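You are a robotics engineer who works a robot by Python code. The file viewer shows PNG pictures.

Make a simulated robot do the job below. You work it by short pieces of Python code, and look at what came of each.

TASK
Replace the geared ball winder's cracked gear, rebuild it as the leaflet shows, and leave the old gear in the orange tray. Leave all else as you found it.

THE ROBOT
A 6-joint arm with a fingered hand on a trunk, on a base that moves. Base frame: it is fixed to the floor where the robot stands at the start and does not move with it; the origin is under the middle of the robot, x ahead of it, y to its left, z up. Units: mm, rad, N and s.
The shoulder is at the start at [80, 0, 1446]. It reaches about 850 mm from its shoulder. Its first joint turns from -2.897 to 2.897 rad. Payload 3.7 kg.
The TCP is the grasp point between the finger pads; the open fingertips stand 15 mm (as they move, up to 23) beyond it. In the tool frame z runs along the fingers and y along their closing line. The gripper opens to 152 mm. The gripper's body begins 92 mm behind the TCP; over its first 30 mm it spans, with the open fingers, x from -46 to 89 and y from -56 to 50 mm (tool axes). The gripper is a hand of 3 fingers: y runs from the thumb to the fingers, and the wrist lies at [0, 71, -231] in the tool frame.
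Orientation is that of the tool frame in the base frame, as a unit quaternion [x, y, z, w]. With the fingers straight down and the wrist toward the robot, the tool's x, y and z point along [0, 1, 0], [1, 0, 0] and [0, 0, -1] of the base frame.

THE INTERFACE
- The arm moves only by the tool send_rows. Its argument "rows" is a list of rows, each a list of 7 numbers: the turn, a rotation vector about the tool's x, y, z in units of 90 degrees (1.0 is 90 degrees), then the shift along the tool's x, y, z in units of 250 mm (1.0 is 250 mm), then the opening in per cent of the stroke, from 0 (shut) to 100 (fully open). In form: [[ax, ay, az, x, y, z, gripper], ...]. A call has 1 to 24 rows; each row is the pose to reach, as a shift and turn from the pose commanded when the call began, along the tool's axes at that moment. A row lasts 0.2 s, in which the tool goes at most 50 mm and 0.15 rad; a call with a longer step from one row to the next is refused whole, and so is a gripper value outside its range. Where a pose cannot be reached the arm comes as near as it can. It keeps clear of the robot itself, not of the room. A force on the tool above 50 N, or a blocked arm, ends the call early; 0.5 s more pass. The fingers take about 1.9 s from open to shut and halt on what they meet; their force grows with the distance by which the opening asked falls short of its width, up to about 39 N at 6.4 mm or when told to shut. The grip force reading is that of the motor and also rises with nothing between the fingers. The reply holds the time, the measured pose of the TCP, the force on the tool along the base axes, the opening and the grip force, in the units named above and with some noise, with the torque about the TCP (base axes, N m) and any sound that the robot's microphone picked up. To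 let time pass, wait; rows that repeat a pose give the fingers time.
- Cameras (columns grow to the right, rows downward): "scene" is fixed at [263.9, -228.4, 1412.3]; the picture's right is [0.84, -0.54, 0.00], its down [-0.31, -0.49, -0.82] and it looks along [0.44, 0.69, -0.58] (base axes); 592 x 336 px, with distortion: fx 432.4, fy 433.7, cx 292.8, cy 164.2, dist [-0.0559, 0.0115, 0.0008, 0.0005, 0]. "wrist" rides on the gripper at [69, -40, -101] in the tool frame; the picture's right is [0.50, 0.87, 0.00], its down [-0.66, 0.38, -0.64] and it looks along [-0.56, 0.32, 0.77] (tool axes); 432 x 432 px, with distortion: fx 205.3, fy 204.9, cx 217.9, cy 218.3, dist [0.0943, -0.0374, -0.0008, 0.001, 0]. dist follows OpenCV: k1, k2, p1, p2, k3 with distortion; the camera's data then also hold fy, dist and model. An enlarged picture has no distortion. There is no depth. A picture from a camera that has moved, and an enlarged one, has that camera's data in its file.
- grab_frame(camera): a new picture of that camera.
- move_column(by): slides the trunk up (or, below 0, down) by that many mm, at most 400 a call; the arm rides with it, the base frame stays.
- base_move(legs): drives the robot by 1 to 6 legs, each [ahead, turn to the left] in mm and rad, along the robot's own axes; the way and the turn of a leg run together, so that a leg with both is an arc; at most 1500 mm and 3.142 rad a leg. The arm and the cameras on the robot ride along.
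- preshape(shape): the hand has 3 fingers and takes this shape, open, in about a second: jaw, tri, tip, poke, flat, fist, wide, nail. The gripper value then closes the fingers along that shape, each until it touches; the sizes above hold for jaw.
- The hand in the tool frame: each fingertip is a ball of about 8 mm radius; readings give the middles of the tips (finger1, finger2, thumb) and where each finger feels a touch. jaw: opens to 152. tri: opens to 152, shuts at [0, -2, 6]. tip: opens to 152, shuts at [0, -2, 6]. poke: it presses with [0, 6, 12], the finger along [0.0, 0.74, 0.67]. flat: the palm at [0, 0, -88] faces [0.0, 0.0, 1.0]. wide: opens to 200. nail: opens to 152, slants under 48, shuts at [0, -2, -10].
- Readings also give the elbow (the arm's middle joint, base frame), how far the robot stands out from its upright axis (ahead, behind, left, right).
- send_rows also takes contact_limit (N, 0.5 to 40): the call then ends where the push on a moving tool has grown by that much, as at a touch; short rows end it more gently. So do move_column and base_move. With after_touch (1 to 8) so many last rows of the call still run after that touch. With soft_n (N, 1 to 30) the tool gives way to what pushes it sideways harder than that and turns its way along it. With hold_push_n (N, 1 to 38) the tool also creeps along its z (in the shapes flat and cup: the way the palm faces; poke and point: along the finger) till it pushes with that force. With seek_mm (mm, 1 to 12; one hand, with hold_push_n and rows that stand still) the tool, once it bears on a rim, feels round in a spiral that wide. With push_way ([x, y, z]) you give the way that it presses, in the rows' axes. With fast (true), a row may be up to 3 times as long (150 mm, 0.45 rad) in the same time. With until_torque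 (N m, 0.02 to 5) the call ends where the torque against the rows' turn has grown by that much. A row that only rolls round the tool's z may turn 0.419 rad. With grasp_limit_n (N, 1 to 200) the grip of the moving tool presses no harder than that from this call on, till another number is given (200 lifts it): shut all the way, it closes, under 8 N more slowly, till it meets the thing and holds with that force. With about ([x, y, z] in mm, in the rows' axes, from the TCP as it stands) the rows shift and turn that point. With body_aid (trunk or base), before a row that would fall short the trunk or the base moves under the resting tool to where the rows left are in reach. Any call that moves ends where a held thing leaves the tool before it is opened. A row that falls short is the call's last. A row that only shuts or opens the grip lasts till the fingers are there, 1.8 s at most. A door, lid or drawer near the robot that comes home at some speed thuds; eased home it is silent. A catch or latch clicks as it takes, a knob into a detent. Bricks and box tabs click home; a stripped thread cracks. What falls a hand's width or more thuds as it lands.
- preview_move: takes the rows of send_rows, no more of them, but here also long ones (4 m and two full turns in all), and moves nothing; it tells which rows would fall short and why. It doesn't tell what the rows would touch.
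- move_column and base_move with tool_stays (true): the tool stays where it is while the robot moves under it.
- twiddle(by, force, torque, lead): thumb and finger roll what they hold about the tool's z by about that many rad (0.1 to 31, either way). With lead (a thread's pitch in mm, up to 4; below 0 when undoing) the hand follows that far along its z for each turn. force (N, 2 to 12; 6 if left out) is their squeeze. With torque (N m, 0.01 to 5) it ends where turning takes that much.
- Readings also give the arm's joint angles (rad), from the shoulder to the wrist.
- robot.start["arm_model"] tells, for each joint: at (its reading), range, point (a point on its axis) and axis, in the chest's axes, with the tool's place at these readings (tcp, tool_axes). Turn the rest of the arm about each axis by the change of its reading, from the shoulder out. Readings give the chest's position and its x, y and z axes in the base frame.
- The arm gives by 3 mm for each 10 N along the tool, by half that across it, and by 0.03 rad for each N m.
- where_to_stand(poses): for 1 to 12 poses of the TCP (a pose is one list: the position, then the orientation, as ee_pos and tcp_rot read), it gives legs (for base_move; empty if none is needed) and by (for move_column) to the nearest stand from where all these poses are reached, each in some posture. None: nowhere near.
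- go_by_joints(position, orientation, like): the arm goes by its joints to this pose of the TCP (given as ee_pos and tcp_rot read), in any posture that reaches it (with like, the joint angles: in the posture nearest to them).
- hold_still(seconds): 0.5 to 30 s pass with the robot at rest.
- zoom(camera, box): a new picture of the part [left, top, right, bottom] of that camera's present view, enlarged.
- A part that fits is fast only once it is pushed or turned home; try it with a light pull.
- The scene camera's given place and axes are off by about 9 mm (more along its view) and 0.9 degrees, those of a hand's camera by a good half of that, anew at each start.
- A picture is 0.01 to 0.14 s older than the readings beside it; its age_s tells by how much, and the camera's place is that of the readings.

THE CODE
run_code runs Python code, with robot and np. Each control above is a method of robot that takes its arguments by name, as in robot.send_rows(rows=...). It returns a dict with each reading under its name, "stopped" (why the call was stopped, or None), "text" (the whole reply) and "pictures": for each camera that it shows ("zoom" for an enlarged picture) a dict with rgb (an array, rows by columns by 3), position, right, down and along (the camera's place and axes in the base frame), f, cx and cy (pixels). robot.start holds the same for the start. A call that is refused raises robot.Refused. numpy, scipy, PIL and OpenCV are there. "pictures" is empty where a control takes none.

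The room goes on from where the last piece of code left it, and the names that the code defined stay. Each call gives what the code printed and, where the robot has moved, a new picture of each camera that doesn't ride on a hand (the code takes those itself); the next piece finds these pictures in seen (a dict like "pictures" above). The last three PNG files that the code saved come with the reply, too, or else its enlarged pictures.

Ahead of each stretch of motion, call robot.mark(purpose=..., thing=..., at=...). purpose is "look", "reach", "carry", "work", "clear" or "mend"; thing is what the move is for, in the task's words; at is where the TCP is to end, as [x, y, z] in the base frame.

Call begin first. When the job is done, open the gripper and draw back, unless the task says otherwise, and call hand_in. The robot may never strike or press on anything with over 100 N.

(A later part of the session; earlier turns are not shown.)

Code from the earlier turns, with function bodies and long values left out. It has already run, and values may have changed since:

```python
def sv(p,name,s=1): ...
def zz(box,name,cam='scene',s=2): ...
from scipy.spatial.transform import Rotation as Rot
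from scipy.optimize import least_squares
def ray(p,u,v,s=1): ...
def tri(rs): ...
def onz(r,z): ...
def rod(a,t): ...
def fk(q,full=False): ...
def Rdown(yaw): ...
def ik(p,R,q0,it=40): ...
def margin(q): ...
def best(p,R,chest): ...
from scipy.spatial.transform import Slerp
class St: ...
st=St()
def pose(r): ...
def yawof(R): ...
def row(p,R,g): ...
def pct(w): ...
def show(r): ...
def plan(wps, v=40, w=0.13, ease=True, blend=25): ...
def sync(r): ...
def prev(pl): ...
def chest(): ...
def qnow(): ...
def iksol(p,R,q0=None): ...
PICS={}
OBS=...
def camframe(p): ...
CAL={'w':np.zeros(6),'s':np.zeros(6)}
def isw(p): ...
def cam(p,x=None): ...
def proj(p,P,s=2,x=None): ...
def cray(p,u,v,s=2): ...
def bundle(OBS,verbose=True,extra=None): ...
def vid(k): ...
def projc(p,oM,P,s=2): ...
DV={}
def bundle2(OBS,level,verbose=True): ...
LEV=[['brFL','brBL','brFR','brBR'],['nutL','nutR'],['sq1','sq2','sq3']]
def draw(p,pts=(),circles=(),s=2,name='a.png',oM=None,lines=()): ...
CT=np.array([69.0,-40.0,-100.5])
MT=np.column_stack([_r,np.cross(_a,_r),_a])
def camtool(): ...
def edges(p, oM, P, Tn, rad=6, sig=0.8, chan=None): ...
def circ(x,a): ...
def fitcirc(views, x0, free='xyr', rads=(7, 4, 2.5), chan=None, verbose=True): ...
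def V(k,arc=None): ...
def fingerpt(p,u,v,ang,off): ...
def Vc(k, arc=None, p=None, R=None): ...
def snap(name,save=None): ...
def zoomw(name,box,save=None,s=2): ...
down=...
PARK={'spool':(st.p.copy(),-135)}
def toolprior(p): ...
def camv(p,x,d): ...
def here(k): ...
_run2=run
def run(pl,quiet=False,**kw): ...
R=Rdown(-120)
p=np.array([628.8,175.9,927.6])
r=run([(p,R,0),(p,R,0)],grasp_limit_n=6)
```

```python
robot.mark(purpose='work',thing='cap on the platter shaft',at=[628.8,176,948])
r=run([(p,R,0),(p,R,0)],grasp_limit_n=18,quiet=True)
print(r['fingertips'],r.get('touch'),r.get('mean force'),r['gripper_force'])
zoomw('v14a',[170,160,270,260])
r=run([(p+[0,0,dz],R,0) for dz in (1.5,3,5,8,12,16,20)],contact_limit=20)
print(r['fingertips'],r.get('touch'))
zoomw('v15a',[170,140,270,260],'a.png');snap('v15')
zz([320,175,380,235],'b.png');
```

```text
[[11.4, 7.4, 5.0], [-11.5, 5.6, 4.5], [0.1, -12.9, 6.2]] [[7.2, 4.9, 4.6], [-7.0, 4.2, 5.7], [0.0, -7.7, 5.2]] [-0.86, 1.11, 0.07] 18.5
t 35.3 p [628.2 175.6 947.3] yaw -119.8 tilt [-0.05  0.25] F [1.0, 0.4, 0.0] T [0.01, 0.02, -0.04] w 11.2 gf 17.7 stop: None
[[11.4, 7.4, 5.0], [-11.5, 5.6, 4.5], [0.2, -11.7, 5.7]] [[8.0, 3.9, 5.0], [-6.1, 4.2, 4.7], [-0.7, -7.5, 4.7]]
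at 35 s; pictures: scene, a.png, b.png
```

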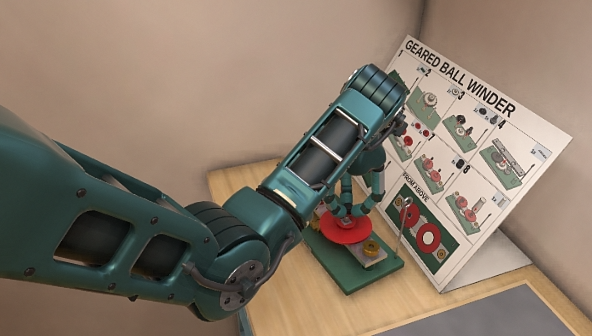

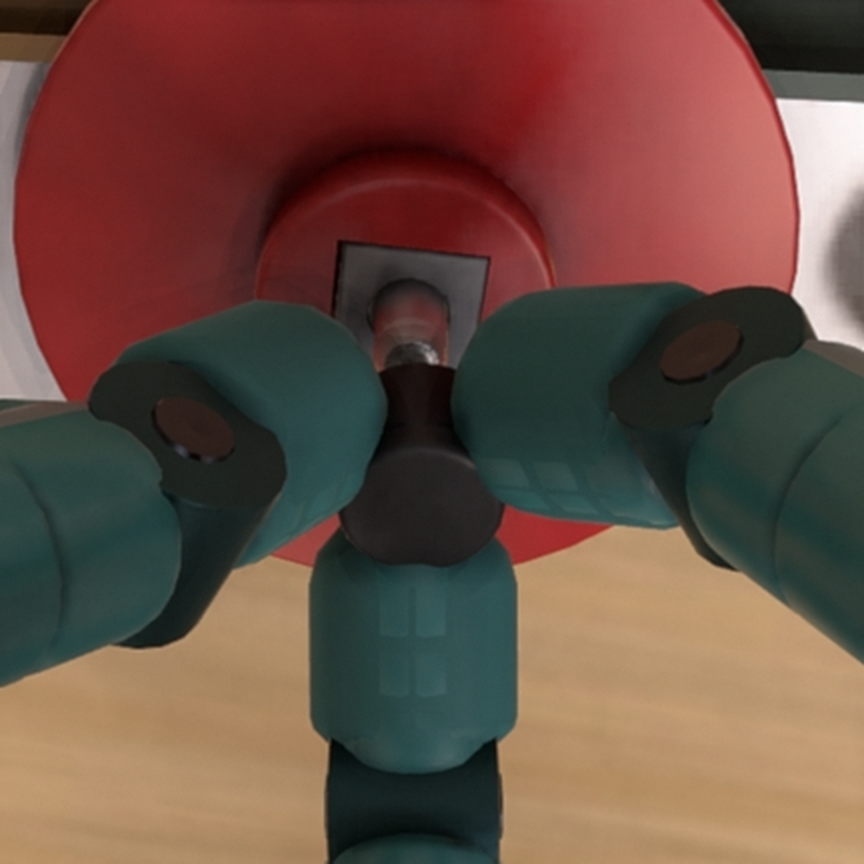

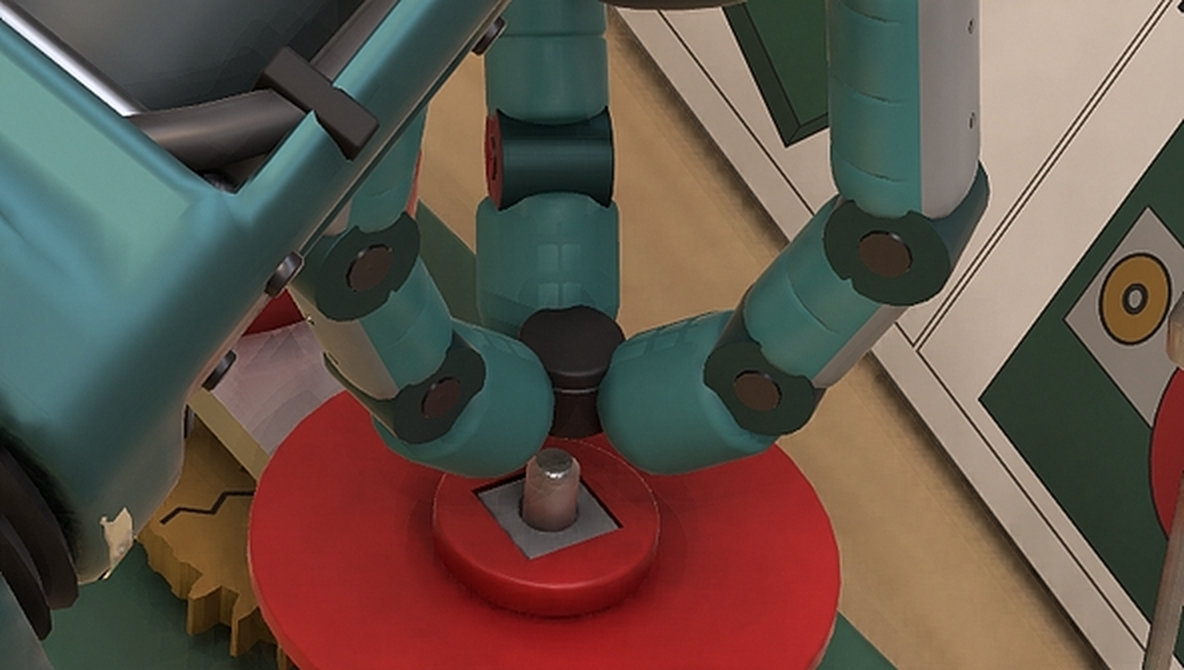

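```python
def check(pl):
    t=robot.preview_move(rows=[row(*c_) for c_ in pl[:24]])['text']
    if 'would fall short' in t: raise RuntimeError(t)
    return pl
def go(wps,v=38,blend=15,quiet=False,**kw): return run(check(plan(wps,v=v,blend=blend)),quiet,**kw)
robot.mark(purpose='carry',thing='cap of the platter shaft',at=[650,-65,871])
r=go([((620,174,958),-120,0),((590,130,958),-120,0),((590,30,945),-128,0),((650,-65,905),-135,0),((650,-65,880),-135,0)])
r=down(864,step=3,limit=2.5)
print(r['fingertips'],r.get('touch'))
zoomw('m4a',[150,140,290,280],'a.png');snap('m4','b.png')
```

```text
t 37.9 p [650.  -64.9 879.7] yaw -135.0 tilt [0.07 0.47] F [0.0, 0.5, -0.5] T [-0.01, 0.03, 0.01] w 11.2 gf 18.2 stop: None
t 39.2 p [650.3 -64.8 871.5] yaw -135.0 tilt [0.07 0.47] F [0.0, 0.6, 0.3] T [0.03, -0.02, 0.0] w 11.4 gf 18.9 stop: stopped in row 4: the force on the tool changed by as much as was asked; the commanded pose now lies on the row's line, as far along as the tool got
[[11.4, 7.4, 5.0], [-11.5, 5.6, 4.5], [0.3, -12.0, 5.2]] [[8.9, 3.9, 5.8], [-5.7, 3.7, 5.0], [1.0, -7.1, 4.7]]
at 39 s; pictures: scene, a.png, b.png
```

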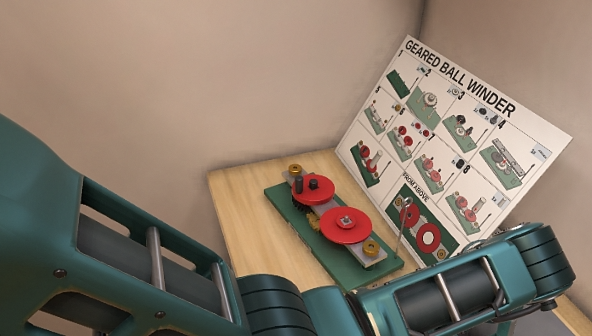

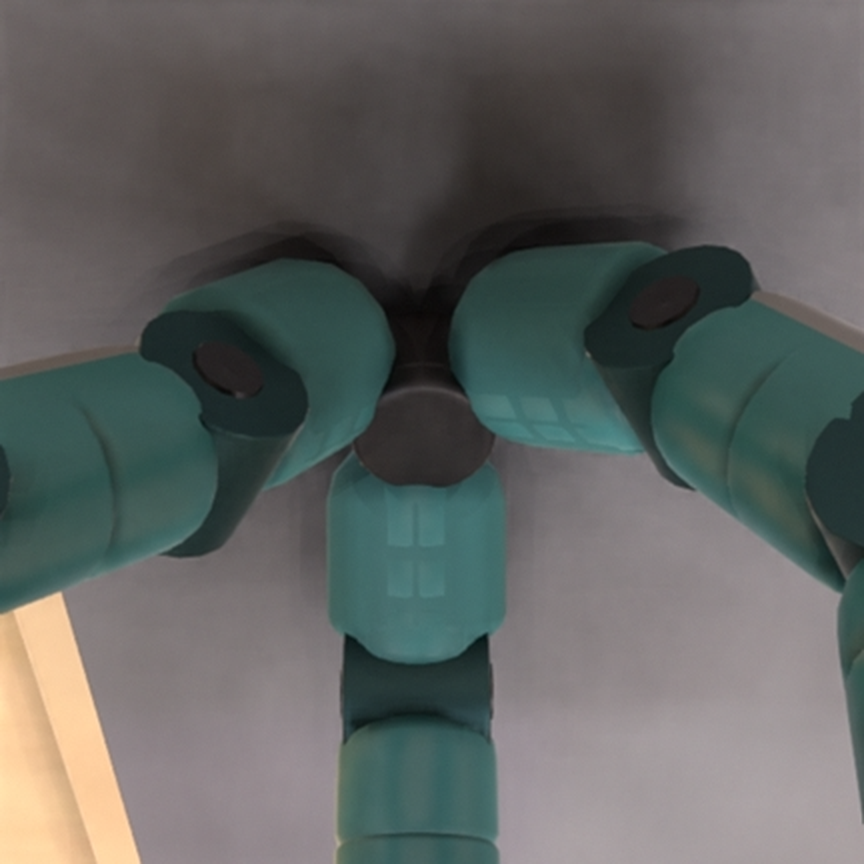

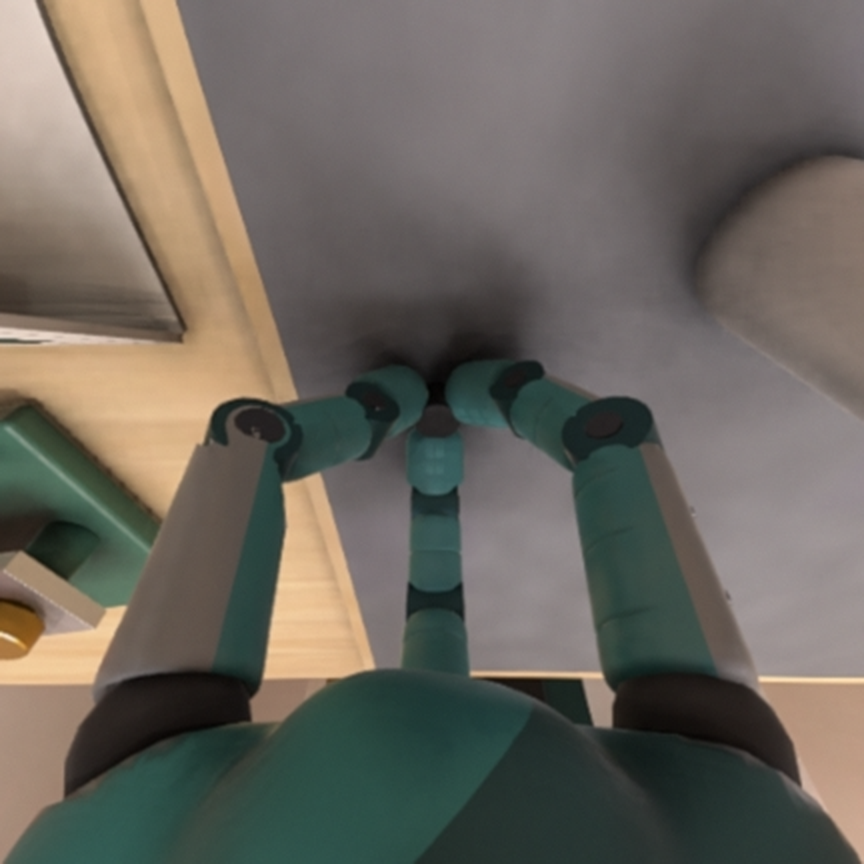

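```python
def cc(k,x0,arc=None,free='xyz',rads=(10,5,3)):
    v=V(k,arc); x=fitcirc([v],x0,free,rads=rads,verbose=False); return x,projc(v[0],v[1],x[:3])
def guess(k,uv,z,r):
    p,oM,_=V(k);q=dict(p);q['position']=oM[0];q['right'],q['down'],q['along']=oM[1].T
    return [*onz(ray(q,*uv,2),z),r]
x7,u7=cc('v7a',guess('v7a',(423,553),917,7.6),[(60,300)],'xyr',(4,3,2))
x11,u11=cc('v11a',guess('v11a',(417,434),917,7.6),[(60,300)],'xyr',(4,3,2))
x13,u13=cc('v13a',guess('v13a',(413,425),917,7.6),[(90,270)],'xy',(4,3,2))
print(x7,u7,x11,u11,x13,u13)
TOOLC=[('v13a',np.array([0.3,0,3.0]),u13)]
def bundle3(OBS,level,ZC,verbose=True):
    names=list(OBS);P0=[tri([cray(PICS[k],u,v) for k,u,v in OBS[n]])[0] for n in names]
    views=sorted({vid(k) for n in names for k,_,_ in OBS[n] if isw(PICS[k])}); o=12+6*len(views)
    def cm(k,x):
        p=PICS[k]
        if not isw(p): return cam(p,x[6:12])
        j=views.index(vid(k)); return camv(p,x[:6],x[12+6*j:18+6*j])
    def f(x):
        e=[x[:3]/4,x[3:6]/7,x[6:9]/7,x[9:12]/10,(x[12:o].reshape(-1,6)/[.55,.55,.55,1.5,1.5,1.5]).ravel()]
        cs={}
        for i,n in enumerate(names):
            for k,u,v in OBS[n]:
                if k not in cs: cs[k]=cm(k,x)
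                e.append((projc(PICS[k],cs[k],x[o+3*i:o+3+3*i])-[u,v])/1.0)
        for g in level:
            z=np.array([x[o+3*names.index(n)+2] for n in g]); e.append((z-z.mean())/0.1)
        for n,z,sg in ZC: e.append([(x[o+3*names.index(n)+2]-z)/sg])
        oM=(CT+MT@x[:3],MT@Rot.from_rotvec(x[3:6]/1000).as_matrix())
        for k,P,uv in TOOLC: e.append((projc(PICS[k],oM,P)-uv)/[4,7])
        return np.concatenate(e)
    s=least_squares(f,np.r_[CAL['w'],CAL['s'],np.zeros(o-12),np.ravel(P0)],loss='soft_l1',x_scale='jac')
    x=s.x;CAL['w']=x[:6];CAL['s']=x[6:12]
    sd=np.sqrt(np.diag(np.linalg.inv(s.jac.T@s.jac)))
    print('w',x[:6],sd[:6],'s',x[6:12],sd[6:12]); print('tool',[projc(PICS[k],camtool(),P)-uv for k,P,uv in TOOLC],camtool()[0])
    for j,v in enumerate(views): DV[v]=x[12+6*j:18+6*j]
    out={}
    for i,n in enumerate(names):
        out[n]=x[o+3*i:o+3+3*i]
        if verbose: print(n,out[n],sd[o+3*i:o+3+3*i],max(np.abs(projc(PICS[k],cm(k,x),out[n])-[u,v]).max() for k,u,v in OBS[n]).round(1))
    return out
xs,us=cc('S3',guess('S3',(551,243),917,7.6),[(-60,170)],'xyr',(4,3,2))
OBS['capR']=[('v7a',*u7),('v11a',*u11),('v13a',*u13),('S3',*us)]
PT=bundle3(OBS,LEV,[('ps1',910.5,0.7)])
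```

```text
[627.78 176.14 917.     7.85] [422.56 554.82] [627.98 176.08 917.     7.79] [417.72 433.97] [627.89 175.38 917.     7.6 ] [414.04 430.65]
w [  0.65   0.94 -10.11   4.24  -2.25   3.44] [0.48 0.67 1.38 2.27 1.9  2.66] s [ -1.04  -2.77  -0.88 -10.35  -2.71  -3.87] [2.88 3.91 2.26 4.55 3.72 3.99]
tool [array([ 0.06, -3.16])] [  74.32  -42.33 -108.85]
nutL [636.64 348.48 911.4 ] [0.79 0.68 0.79] 1.6
nutR [625.04 108.5  911.43] [0.84 0.51 0.79] 1.0
brFL [615.5  366.46 896.98] [0.78 0.68 0.79] 2.0
brBL [659.28 364.49 896.97] [0.82 0.75 0.79] 1.1
brFR [602.14  92.38 896.96] [0.83 0.52 0.79] 0.6
brBR [645.92  90.5  896.98] [0.89 0.58 0.79] 1.2
sq1 [641.12 272.22 910.22] [0.75 0.54 0.79] 1.6
sq2 [624.83 273.12 910.23] [0.73 0.51 0.79] 1.3
sq3 [641.92 288.7  910.23] [0.76 0.57 0.8 ] 1.0
guidefoot [674.47  95.99 864.03] [0.92 0.65 0.92] 1.0
lf1 [696.6   18.61 860.65] [1.09 0.87 0.98] 2.3
lf2 [702.95  35.64 863.52] [1.07 0.84 0.97] 0.5
ps1 [636.84 166.68 910.09] [0.78 0.48 0.76] 0.5
capR [628.37 175.91 923.7 ] [0.76 0.45 0.79] 0.3
at 39 s; pictures: none, as the robot has not moved
```

```python
NL=PT['nutL'].copy();NR=PT['nutR'].copy();MID=(NL+NR)[:2]/2;U=(NL-NR)[:2];U/=np.linalg.norm(U)
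PINL=MID+52.5*U;PINR=MID-52.5*U;print(MID,PINL,PINR,np.degrees(np.arctan2(U[1],U[0])))
h=fitcirc([V('v1a',[(90,270)]),V('v2a',[(90,270)]),V('v3a',[(90,180)]),V('S4',[(-20,140)])],[603,282,941,7],'xyzr',rads=(8,4,3))
qq=np.array([-0.255,0.552,0,1.51,0.48,-1.532,2.459])
for yaw in(-62,-70,-76,-82,-90):
    print(yaw,[(lambda q,ok:(round(margin(q),2) if ok else None,round(q[3],2)))(*iksol((*PINL,z),Rdown(yaw),qq)) for z in(910,927,950,975)])
for yaw in(-90,-100,-110,-120):
    print('nutL',yaw,[(lambda q,ok:(round(margin(q),2) if ok else None,round(q[3],2)))(*iksol((*NL[:2],z),Rdown(yaw),qq)) for z in(900,912,950,975)])
```

```text
[630.84 228.49] [633.38 280.93] [628.31 176.05] 87.23188743043947
circle [602.31 282.22 943.06   7.53] n 141 med 0.25
-62 [(None, np.float64(0.27)), (np.float64(0.44), np.float64(0.48)), (np.float64(0.36), np.float64(0.64)), (np.float64(0.28), np.float64(0.76))]
-70 [(np.float64(0.51), np.float64(0.54)), (np.float64(0.47), np.float64(0.66)), (np.float64(0.4), np.float64(0.78)), (np.float64(0.33), np.float64(0.87))]
-76 [(np.float64(0.57), np.float64(0.67)), (np.float64(0.5), np.float64(0.76)), (np.float64(0.43), np.float64(0.86)), (np.float64(0.36), np.float64(0.94))]
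-82 [(np.float64(0.6), np.float64(0.76)), (np.float64(0.54), np.float64(0.84)), (np.float64(0.47), np.float64(0.93)), (np.float64(0.4), np.float64(1.0))]
-90 [(np.float64(0.65), np.float64(0.86)), (np.float64(0.59), np.float64(0.93)), (np.float64(0.52), np.float64(1.01)), (np.float64(0.46), np.float64(1.08))]
nutL -90 [(None, np.float64(0.17)), (None, np.float64(0.24)), (np.float64(0.62), np.float64(0.65)), (np.float64(0.65), np.float64(0.76))]
nutL -100 [(np.float64(0.42), np.float64(0.45)), (np.float64(0.54), np.float64(0.57)), (np.float64(0.75), np.float64(0.78)), (np.float64(0.7), np.float64(0.88))]
nutL -110 [(np.float64(0.59), np.float64(0.63)), (np.float64(0.67), np.float64(0.7)), (np.float64(0.59), np.float64(0.88)), (np.float64(0.55), np.float64(0.96))]
nutL -120 [(np.float64(0.47), np.float64(0.72)), (np.float64(0.44), np.float64(0.78)), (np.float64(0.38), np.float64(0.94)), (np.float64(0.35), np.float64(1.02))]
at 39 s; pictures: none, as the robot has not moved
```

```python
PARK['capR']=(st.p.copy(),-135,pose(st.last)[0])
robot.mark(purpose='clear',thing='cap of the platter shaft',at=[650,-65,900])
r=run([(st.p,st.R,pct(24))],quiet=True)
zoomw('m5a',[160,150,280,270],'c.png')
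robot.mark(purpose='reach',thing='cap on the crank shaft',at=[*PINL,946])
r=go([((650,-65,905),-135,None),((590,30,950),-125,None),((588,150,972),-102,None),((*PINL,980),-70,pct(21)),((*PINL,946),-70,pct(21))],v=36)
zoomw('v16a',[150,120,290,260],'a.png');snap('v16','b.png')
def off(k,C,r,arc=None,free='xy',rads=(12,6,3),chan=None,dr=None):
    v=V(k,arc); x=fitcirc([v],[*C,r],free,rads=rads,chan=chan); t=here(k)[0]
    if dr: draw(PICS[k],circles=[(x[:3],x[3])],oM=v[1],name=dr)
    print('tool',t,'offset',x[:2]-t[:2]); return x[:2]-t[:2]
d=off('v16a',[*PINL,923.7],7.8,[(110,350)],dr='a.png')
```

```text
t 44.0 p [632.5 280.6 949.3] yaw -70.1 tilt [-0.13  0.09] F [0.6, -0.5, 0.2] T [0.01, 0.0, 0.0] w 21.5 gf 0.1 stop: None
circle [633.73 280.47 923.7    7.8 ] n 59 med 0.15
tool [632.96 280.91 948.92] offset [ 0.77 -0.45]
at 44 s; pictures: scene, c.png, b.png, a.png
```

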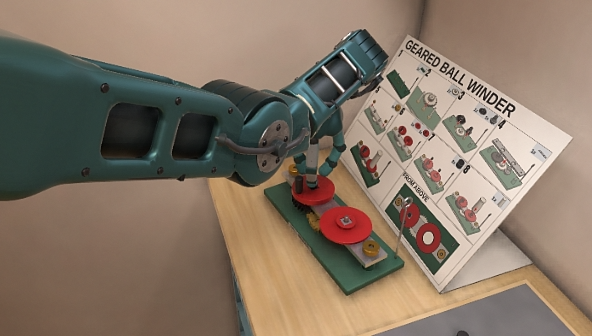

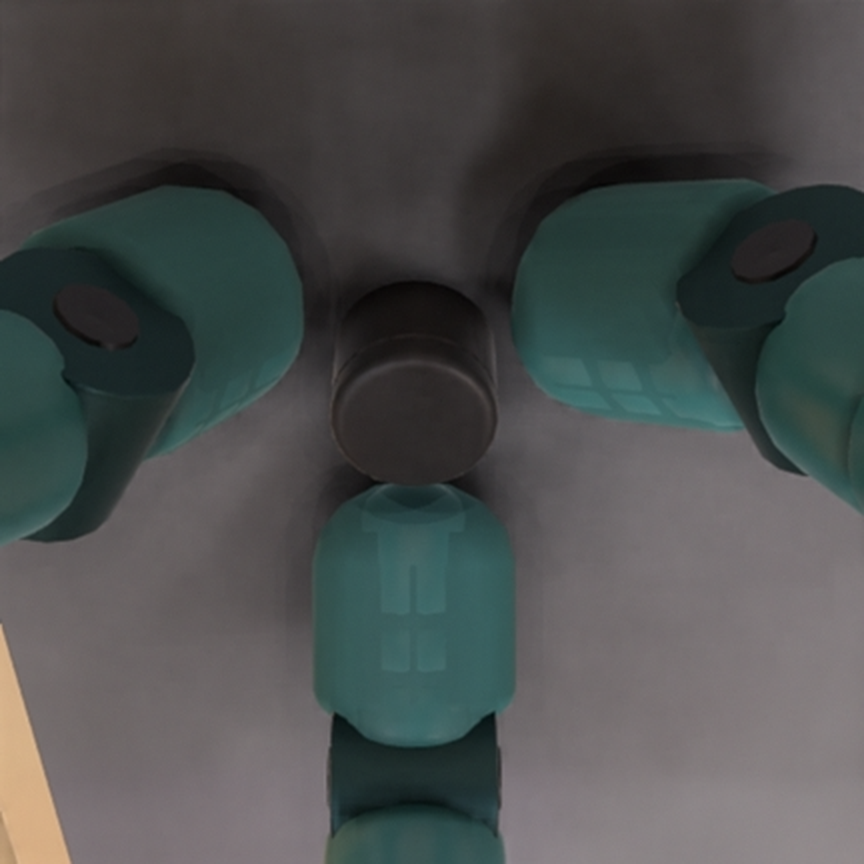

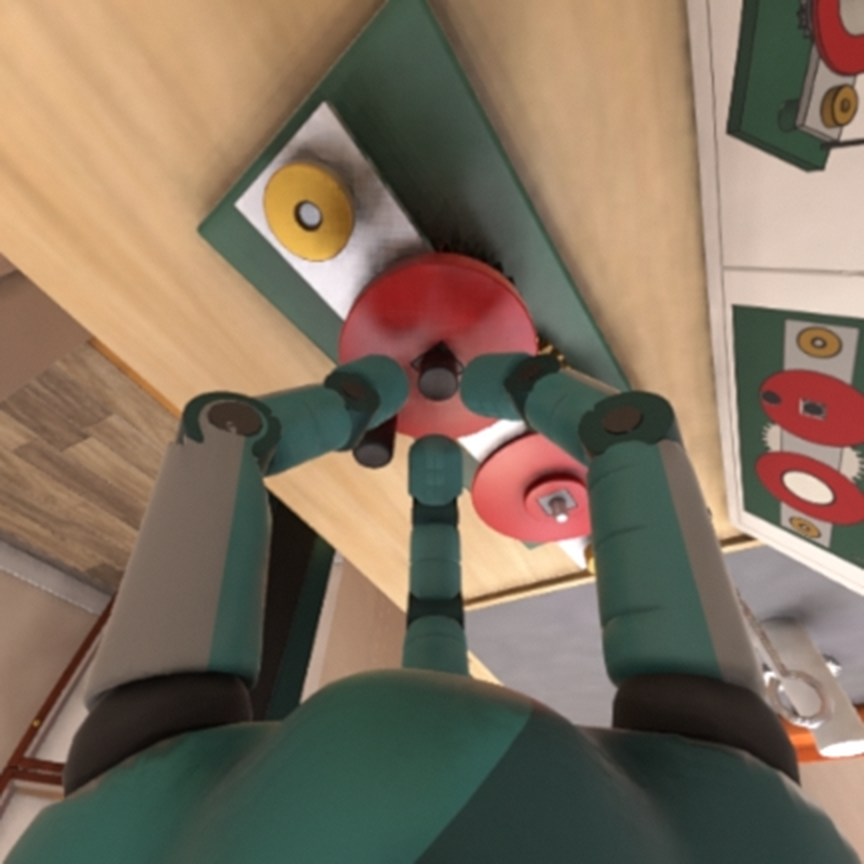

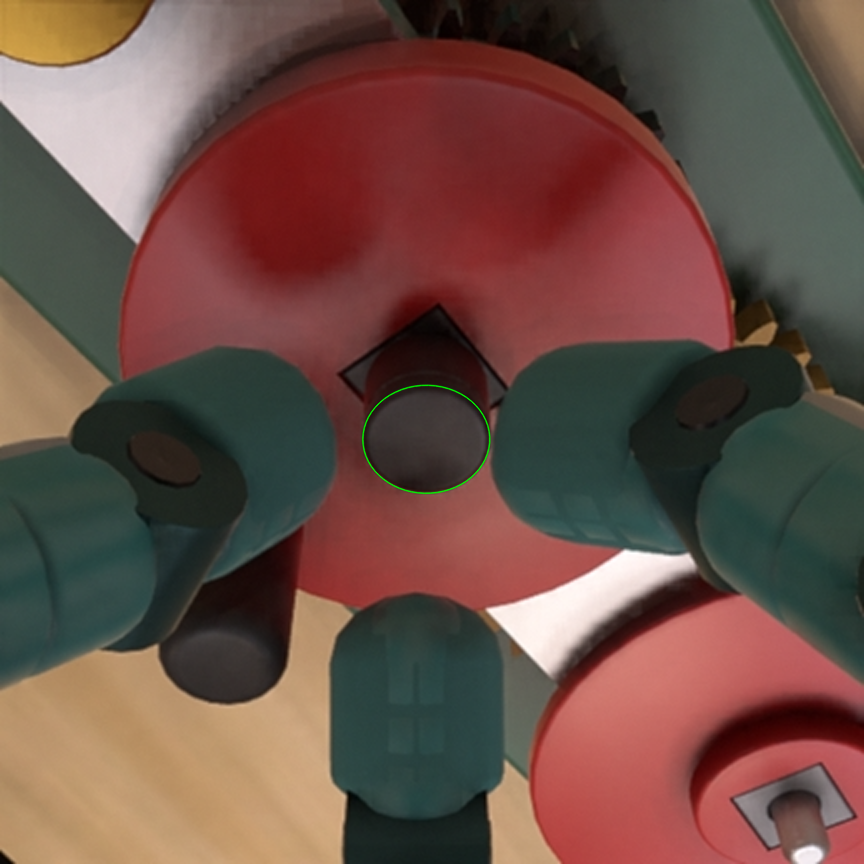

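```python
def line(p1,step=5,g=None,R=None):
    p1=np.array(p1,float);n=max(1,int(np.ceil(np.linalg.norm(p1-st.p)/step)))
    R1=st.R if R is None else R; sl=Slerp([0,1],Rot.from_matrix([st.R,R1])); g1=st.g if g is None else g
    return [(st.p+(p1-st.p)*t,sl(t).as_matrix(),st.g+(g1-st.g)*t) for t in np.arange(1,n+1)/n]
def info(r): print('tips',r['fingertips'],'touch',r.get('touch'),'meanF',r.get('mean force'),r.get('sound',''))
def grip(n1=6,n2=None):
    r=run([(st.p,st.R,0)]*2,grasp_limit_n=n1,quiet=n2 is not None)
    if n2: info(r); r=run([(st.p,st.R,0)]*2,grasp_limit_n=n2)
    info(r); return r
tgt=st.p+[*d,927.3-here('v16a')[0][2]]
r=run(line(tgt,5),contact_limit=3)
if not r['stopped']:
    r=grip(6)
zoomw('v17a',[170,160,270,260],'a.png');snap('v17')
```

```text
t 45.5 p [634.4 281.3 928.1] yaw -70.1 tilt [-0.04  0.23] F [0.4, -0.2, 2.1] T [-0.01, -0.01, 0.01] w 21.5 gf 0.0 stop: None
t 46.4 p [634.  281.1 927.7] yaw -70.1 tilt [-0.13  0.09] F [-0.3, 0.2, 2.1] T [0.03, -0.04, 0.01] w 12.7 gf 5.9 stop: None
tips [[11.7, 6.2, 7.1], [-12.1, 6.7, 6.1], [-0.9, -13.7, 6.4]] touch [[6.4, 4.3, 7.2], [-7.8, 3.8, 5.4], [0.3, -10.8, 8.6]] meanF [-0.01, 0.65, 2.61]
at 46 s; pictures: scene, a.png
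```

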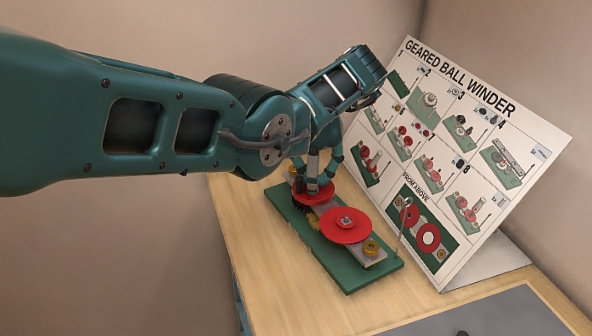

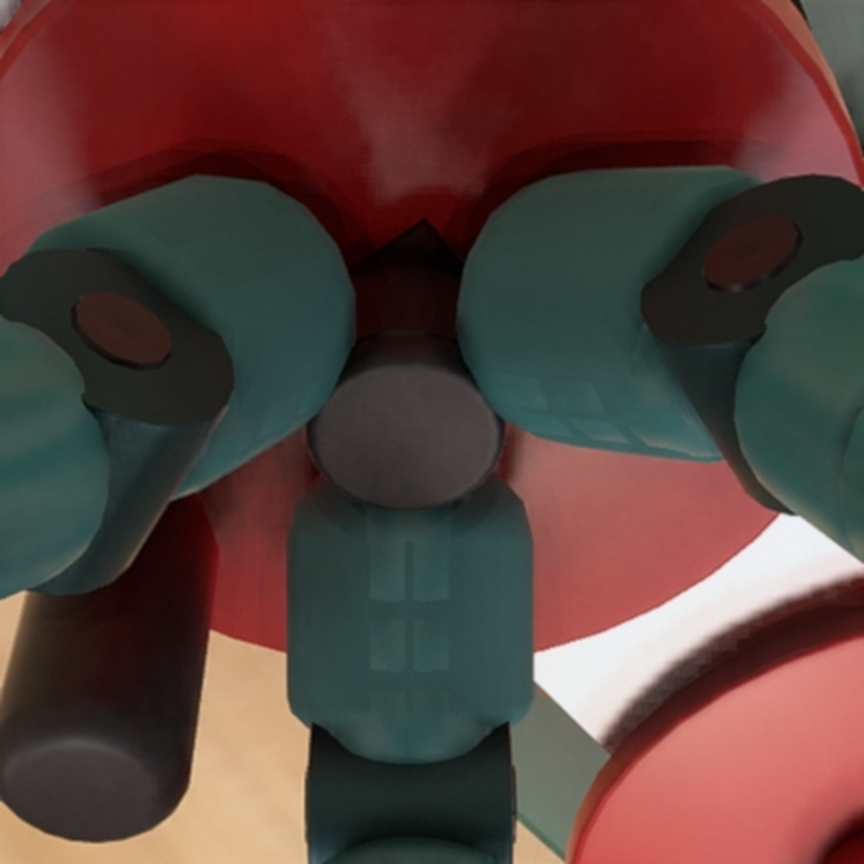

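```python
robot.mark(purpose='work',thing='cap on the crank shaft',at=[*PINL,950])
p=st.p.copy();R=st.R
r=run([(p,R,0)]*2,grasp_limit_n=18);info(r)
r=run([(p+[0,0,dz],R,0) for dz in (1.5,3,5,8,12,16,21)],contact_limit=20);info(r)
zoomw('v18a',[150,120,290,260],'a.png');snap('v18')
zz([280,160,345,215],'b.png');
```

```text
t 47.1 p [634.  280.8 926.4] yaw -70.1 tilt [-0.15  0.21] F [0.6, -0.4, -0.5] T [0.08, 0.02, 0.02] w 12.5 gf 18.4 stop: None
tips [[11.2, 6.4, 5.0], [-10.3, 7.0, 5.0], [-0.5, -12.1, 5.3]] touch [[6.5, 2.7, 6.2], [-6.9, 2.9, 6.2], [-0.7, -9.0, 6.8]] meanF [-0.09, -0.09, 0.76] 
t 49.0 p [635.9 281.4 947.1] yaw -70.1 tilt [-0.13  0.09] F [0.3, 0.2, -0.4] T [0.01, 0.02, -0.01] w 12.3 gf 17.9 stop: None
tips [[11.2, 6.4, 5.0], [-10.6, 5.5, 3.8], [-0.5, -12.1, 5.3]] touch [[6.5, 3.3, 5.0], [-6.4, 3.2, 4.2], [0.4, -8.0, 5.3]] meanF None
at 49 s; pictures: scene, a.png, b.png
```

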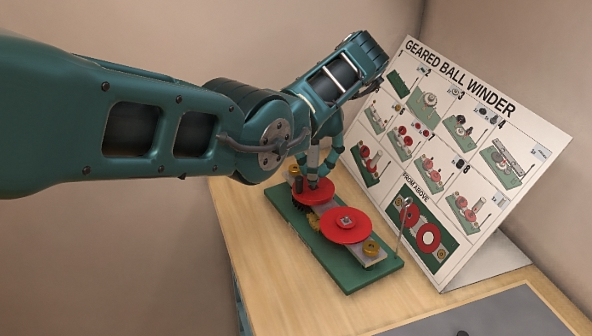

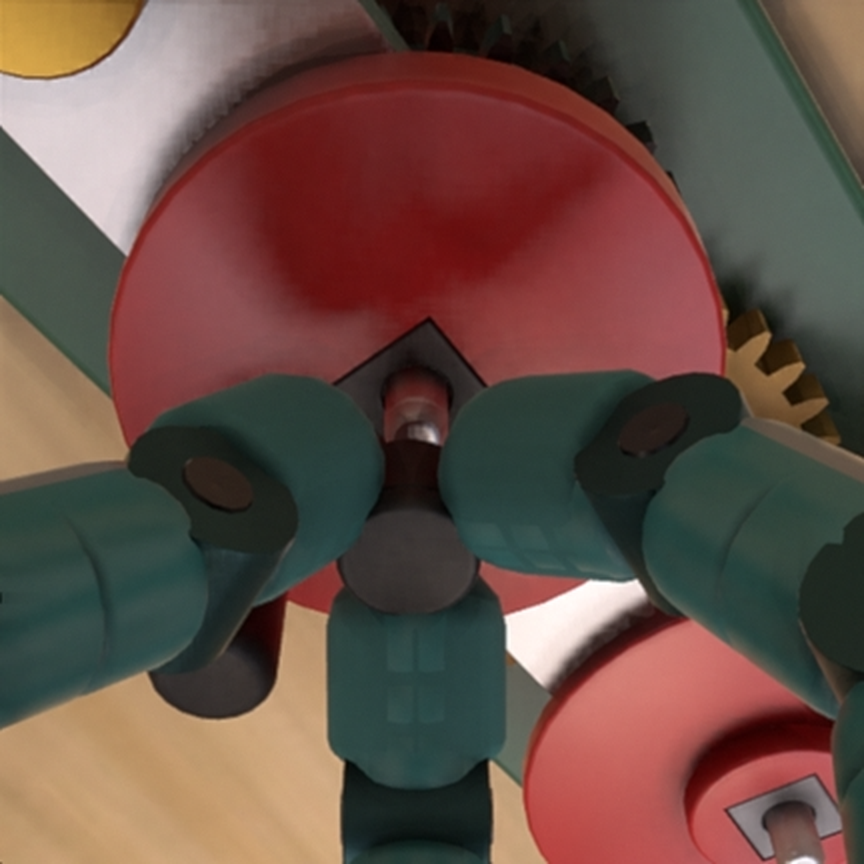

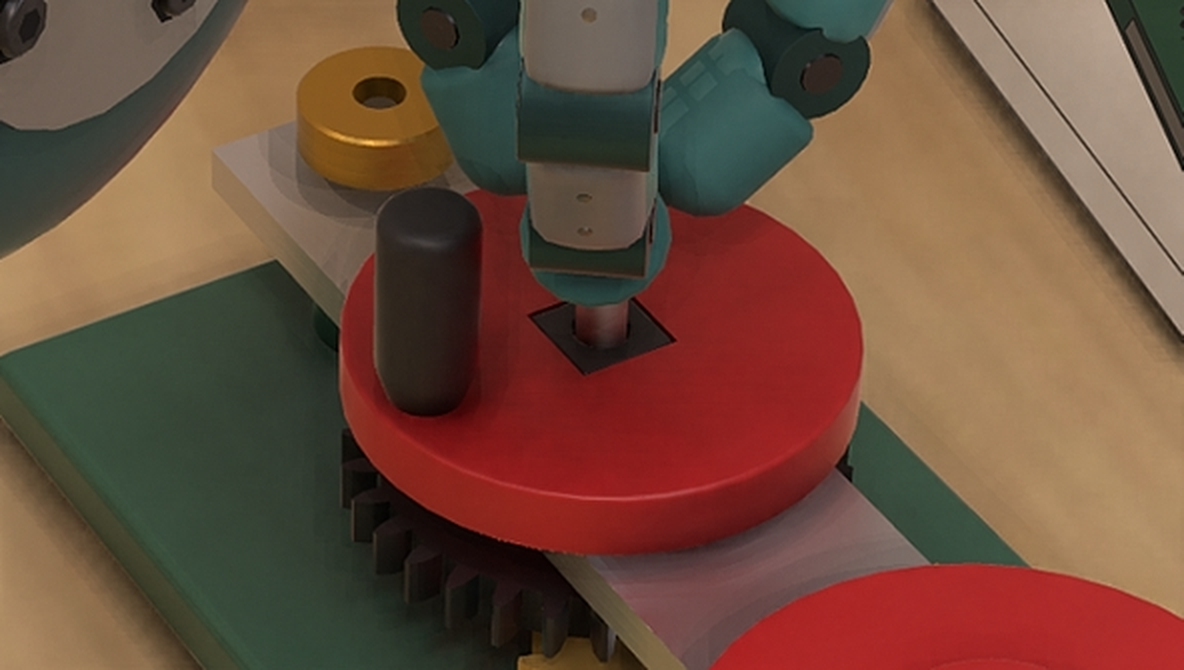

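```python
robot.mark(purpose='carry',thing='cap of the crank shaft',at=[600,-52,871])
p=st.p.copy()
r=go([((p[0],p[1],975),-70,0),((588,150,968),-102,0),((588,30,940),-125,0),((600,-52,905),-135,0),((600,-52,879),-135,0)],v=36)
r=down(st.p[2]-16,step=3,limit=2.5);info(r)
PARK['capL']=(st.p.copy(),-135,pose(r)[0])
if r['stopped'] and abs(r['ee_pos'][2]-871)<3:
    robot.mark(purpose='clear',thing='cap of the crank shaft',at=[600,-52,900])
    r=run([(st.p,st.R,pct(24))],quiet=True)
    zoomw('m6a',[160,150,280,270],'c.png')
    robot.mark(purpose='reach',thing='platter',at=[*PINR,944])
    p=st.p.copy()
    r=go([((p[0],p[1],905),-135,None),((590,30,945),-127,pct(34)),((590,130,958),-122,pct(42)),((*PINR,958),-120,pct(42)),((*PINR,942),-120,pct(42))],v=36)
    zoomw('v19a',[140,100,300,260],'a.png');snap('v19','b.png')
```

```text
t 52.1 p [600.8 -53.7 881. ] yaw -135.0 tilt [0.39 0.34] F [0.2, -0.1, 0.2] T [-0.02, 0.03, 0.0] w 12.4 gf 18.6 stop: None
t 53.6 p [600.1 -52.2 872. ] yaw -135.0 tilt [0.39 0.34] F [-0.4, -0.2, 0.4] T [-0.03, -0.01, -0.02] w 12.8 gf 17.7 stop: stopped in row 5: the force on the tool changed by as much as was asked; the commanded pose now lies on the row's line, as far along as the tool got
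tips [[11.2, 6.4, 5.0], [-10.6, 5.5, 3.8], [-0.1, -13.0, 5.6]] touch [[6.3, 2.8, 4.0], [-6.5, 3.2, 3.7], [0.2, -8.6, 4.8]] meanF None 
t 57.5 p [628.3 176.4 942.5] yaw -120.0 tilt [0.03 0.11] F [0.2, -0.6, 0.5] T [-0.04, 0.02, 0.02] w 39.8 gf 0.1 stop: None
at 57 s; pictures: scene, c.png, a.png, b.png
```

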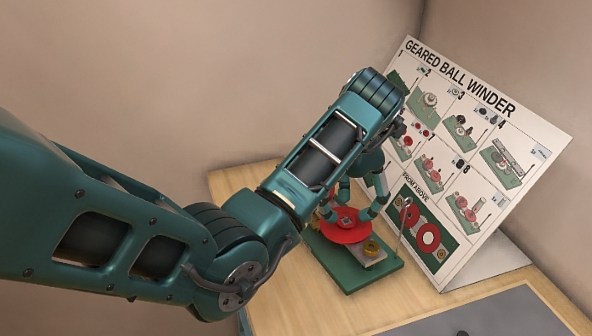

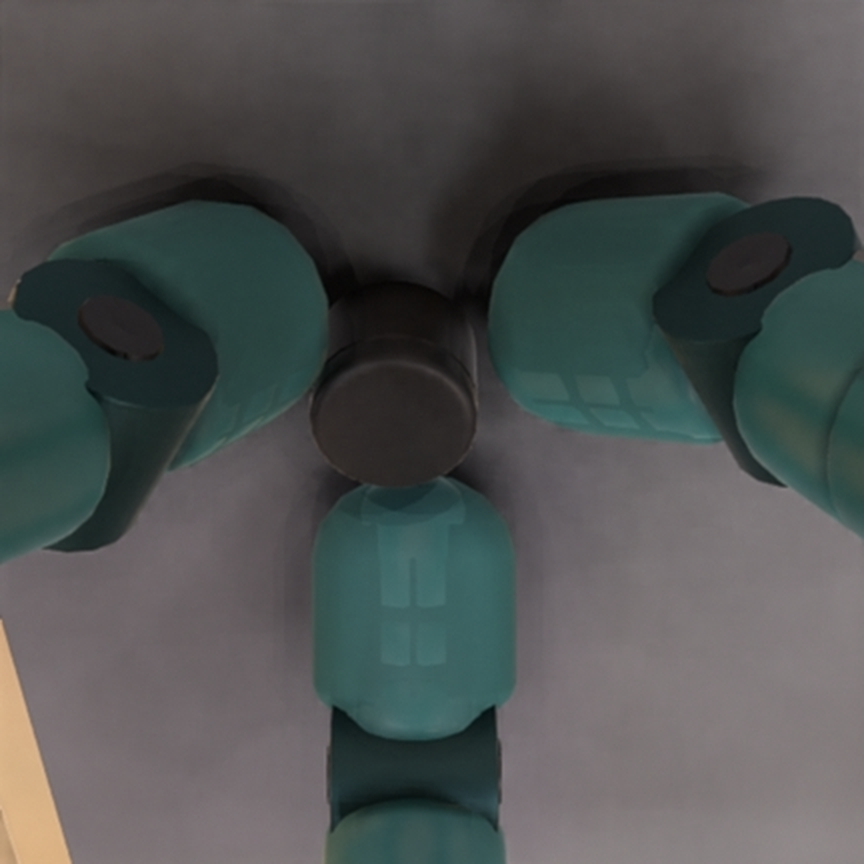

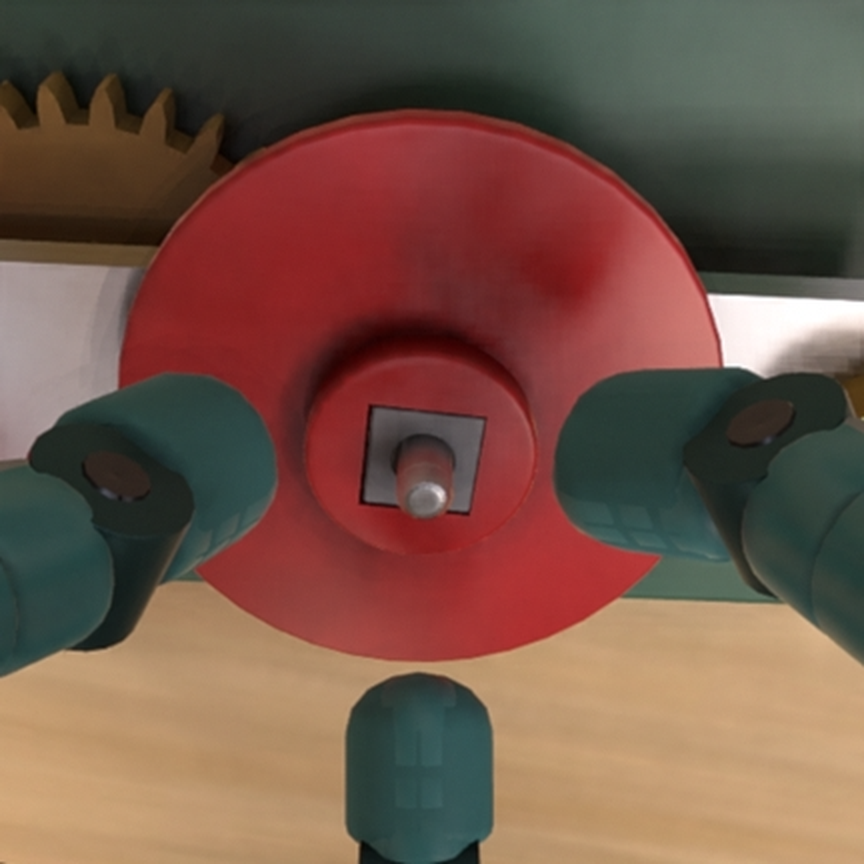

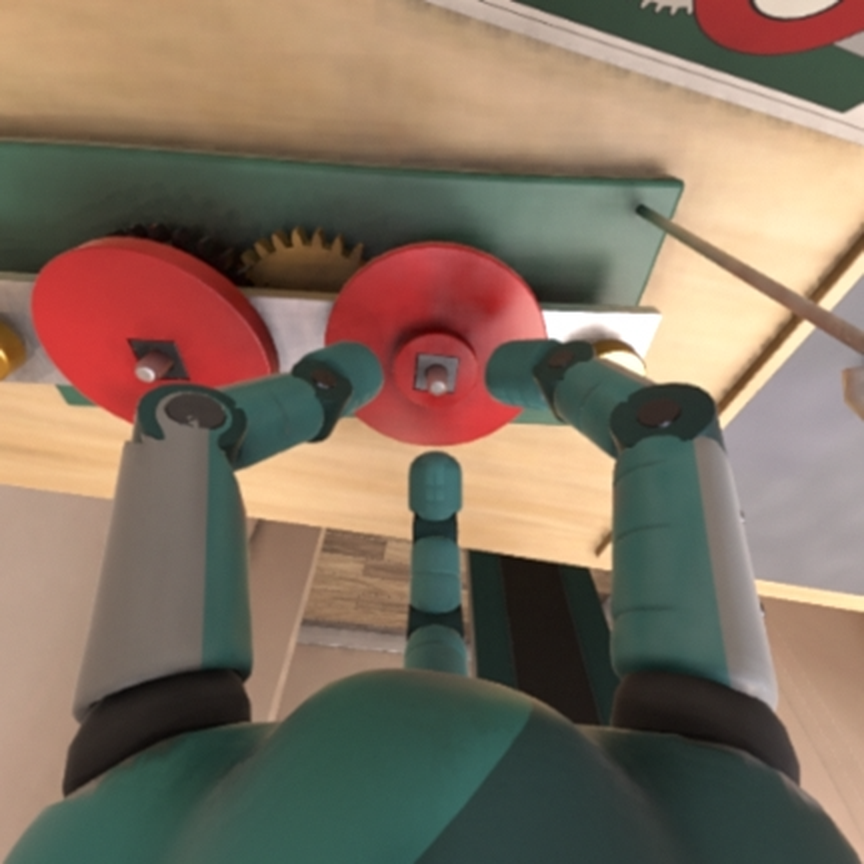

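```python
def bp(k,uvs,z):
    p,oM,_=V(k);q=dict(p);q['position']=oM[0];q['right'],q['down'],q['along']=oM[1].T
    return np.array([onz(ray(q,*uv,2),z) for uv in uvs])
def sqinfo(P):
    c=P.mean(0);a=np.angle(np.mean(((P[:,0]-c[0])+1j*(P[:,1]-c[1]))**4)*-1)/4
    return c,np.degrees(a),np.linalg.norm(P-np.roll(P,1,0),axis=1)
c,a,s=sqinfo(bp('v19a',[(369,405),(487,418),(470,514),(360,504)],909.8));t=here('v19a')[0];print(c,a,s,t)
tgt=st.p+[*(c-t)[:2],918.3-t[2]]
r=run(line(tgt,5,g=pct(44)),contact_limit=3);info(r)
zoomw('v20a',[140,130,300,290],'a.png')
```

```text
[628.58 177.   909.8 ] -6.8160564840012485 [16.57 16.75 16.33 16.6 ] [628.5  177.11 943.07]
t 59.3 p [628.3 176.8 920.5] yaw -120.0 tilt [-0.08  0.14] F [0.4, -0.8, 0.2] T [-0.01, -0.01, 0.04] w 43.4 gf 0.0 stop: stopped in row 5: the force on the tool changed by as much as was asked; the commanded pose now lies on the row's line, as far along as the tool got
tips [[25.6, 15.4, 6.4], [-26.4, 15.1, 5.4], [0.8, -29.5, 6.6]] touch None meanF None
at 59 s; pictures: scene, a.png
```

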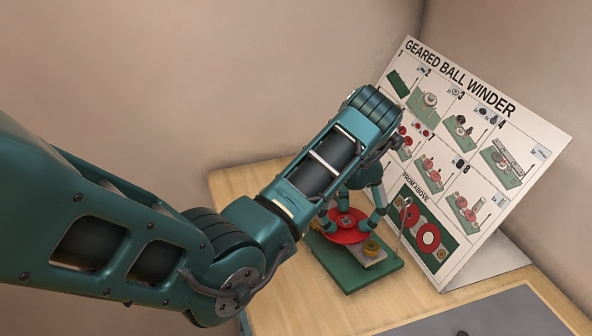

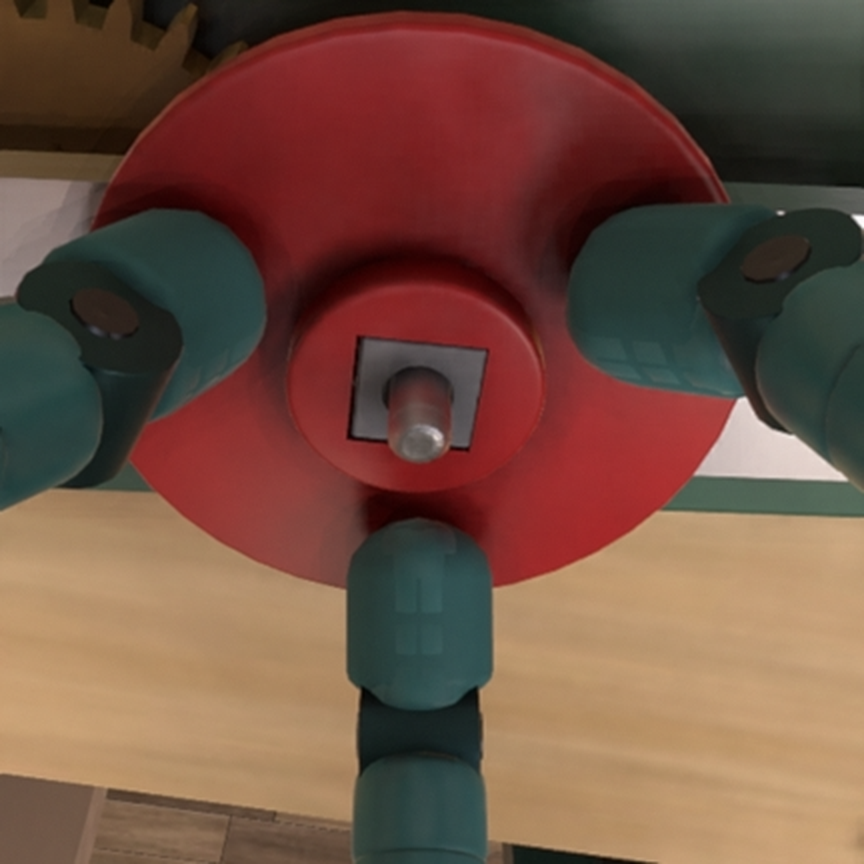

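```python
r=grip(6,14)
zoomw('v21a',[140,130,300,290],'b.png')
robot.mark(purpose='work',thing='platter',at=[*PINR,950])
p=st.p.copy();R=st.R
r=run([(p+[0,0,dz],R,0) for dz in (1.5,3,5,8)],contact_limit=12);info(r)
zoomw('v22a',[140,130,300,290],'a.png');zz([315,190,385,250],'c.png');
```

```text
tips [[21.4, 11.8, 7.2], [-19.3, 12.6, 6.6], [0.2, -22.9, 7.9]] touch [[15.1, 8.6, 10.2], [-15.3, 9.3, 10.2], [-0.2, -15.6, 10.0]] meanF [-0.19, 0.1, 1.27] 
t 61.1 p [628.1 176.4 923.5] yaw -120.0 tilt [0.28 0.16] F [0.1, -0.6, 5.4] T [-0.01, 0.0, 0.0] w 27.9 gf 8.7 stop: None
tips [[16.8, 10.2, 4.2], [-15.6, 9.6, 4.3], [-0.7, -16.6, 3.6]] touch [[15.0, 9.0, 12.8], [-13.4, 9.5, 13.0], [0.5, -15.9, 12.4]] meanF [-0.11, 0.06, 3.91] 
t 62.2 p [628.2 176.  928.8] yaw -120.0 tilt [0.03 0.11] F [0.2, -0.8, -0.5] T [-0.01, 0.0, -0.01] w 26.1 gf 13.9 stop: None
tips [[17.1, 10.3, 5.1], [-16.0, 8.9, 4.2], [-0.7, -16.6, 3.6]] touch [[14.4, 9.4, 13.1], [-14.2, 8.0, 13.7], [-0.6, -16.7, 13.1]] meanF None
at 62 s; pictures: scene, b.png, a.png, c.png
```

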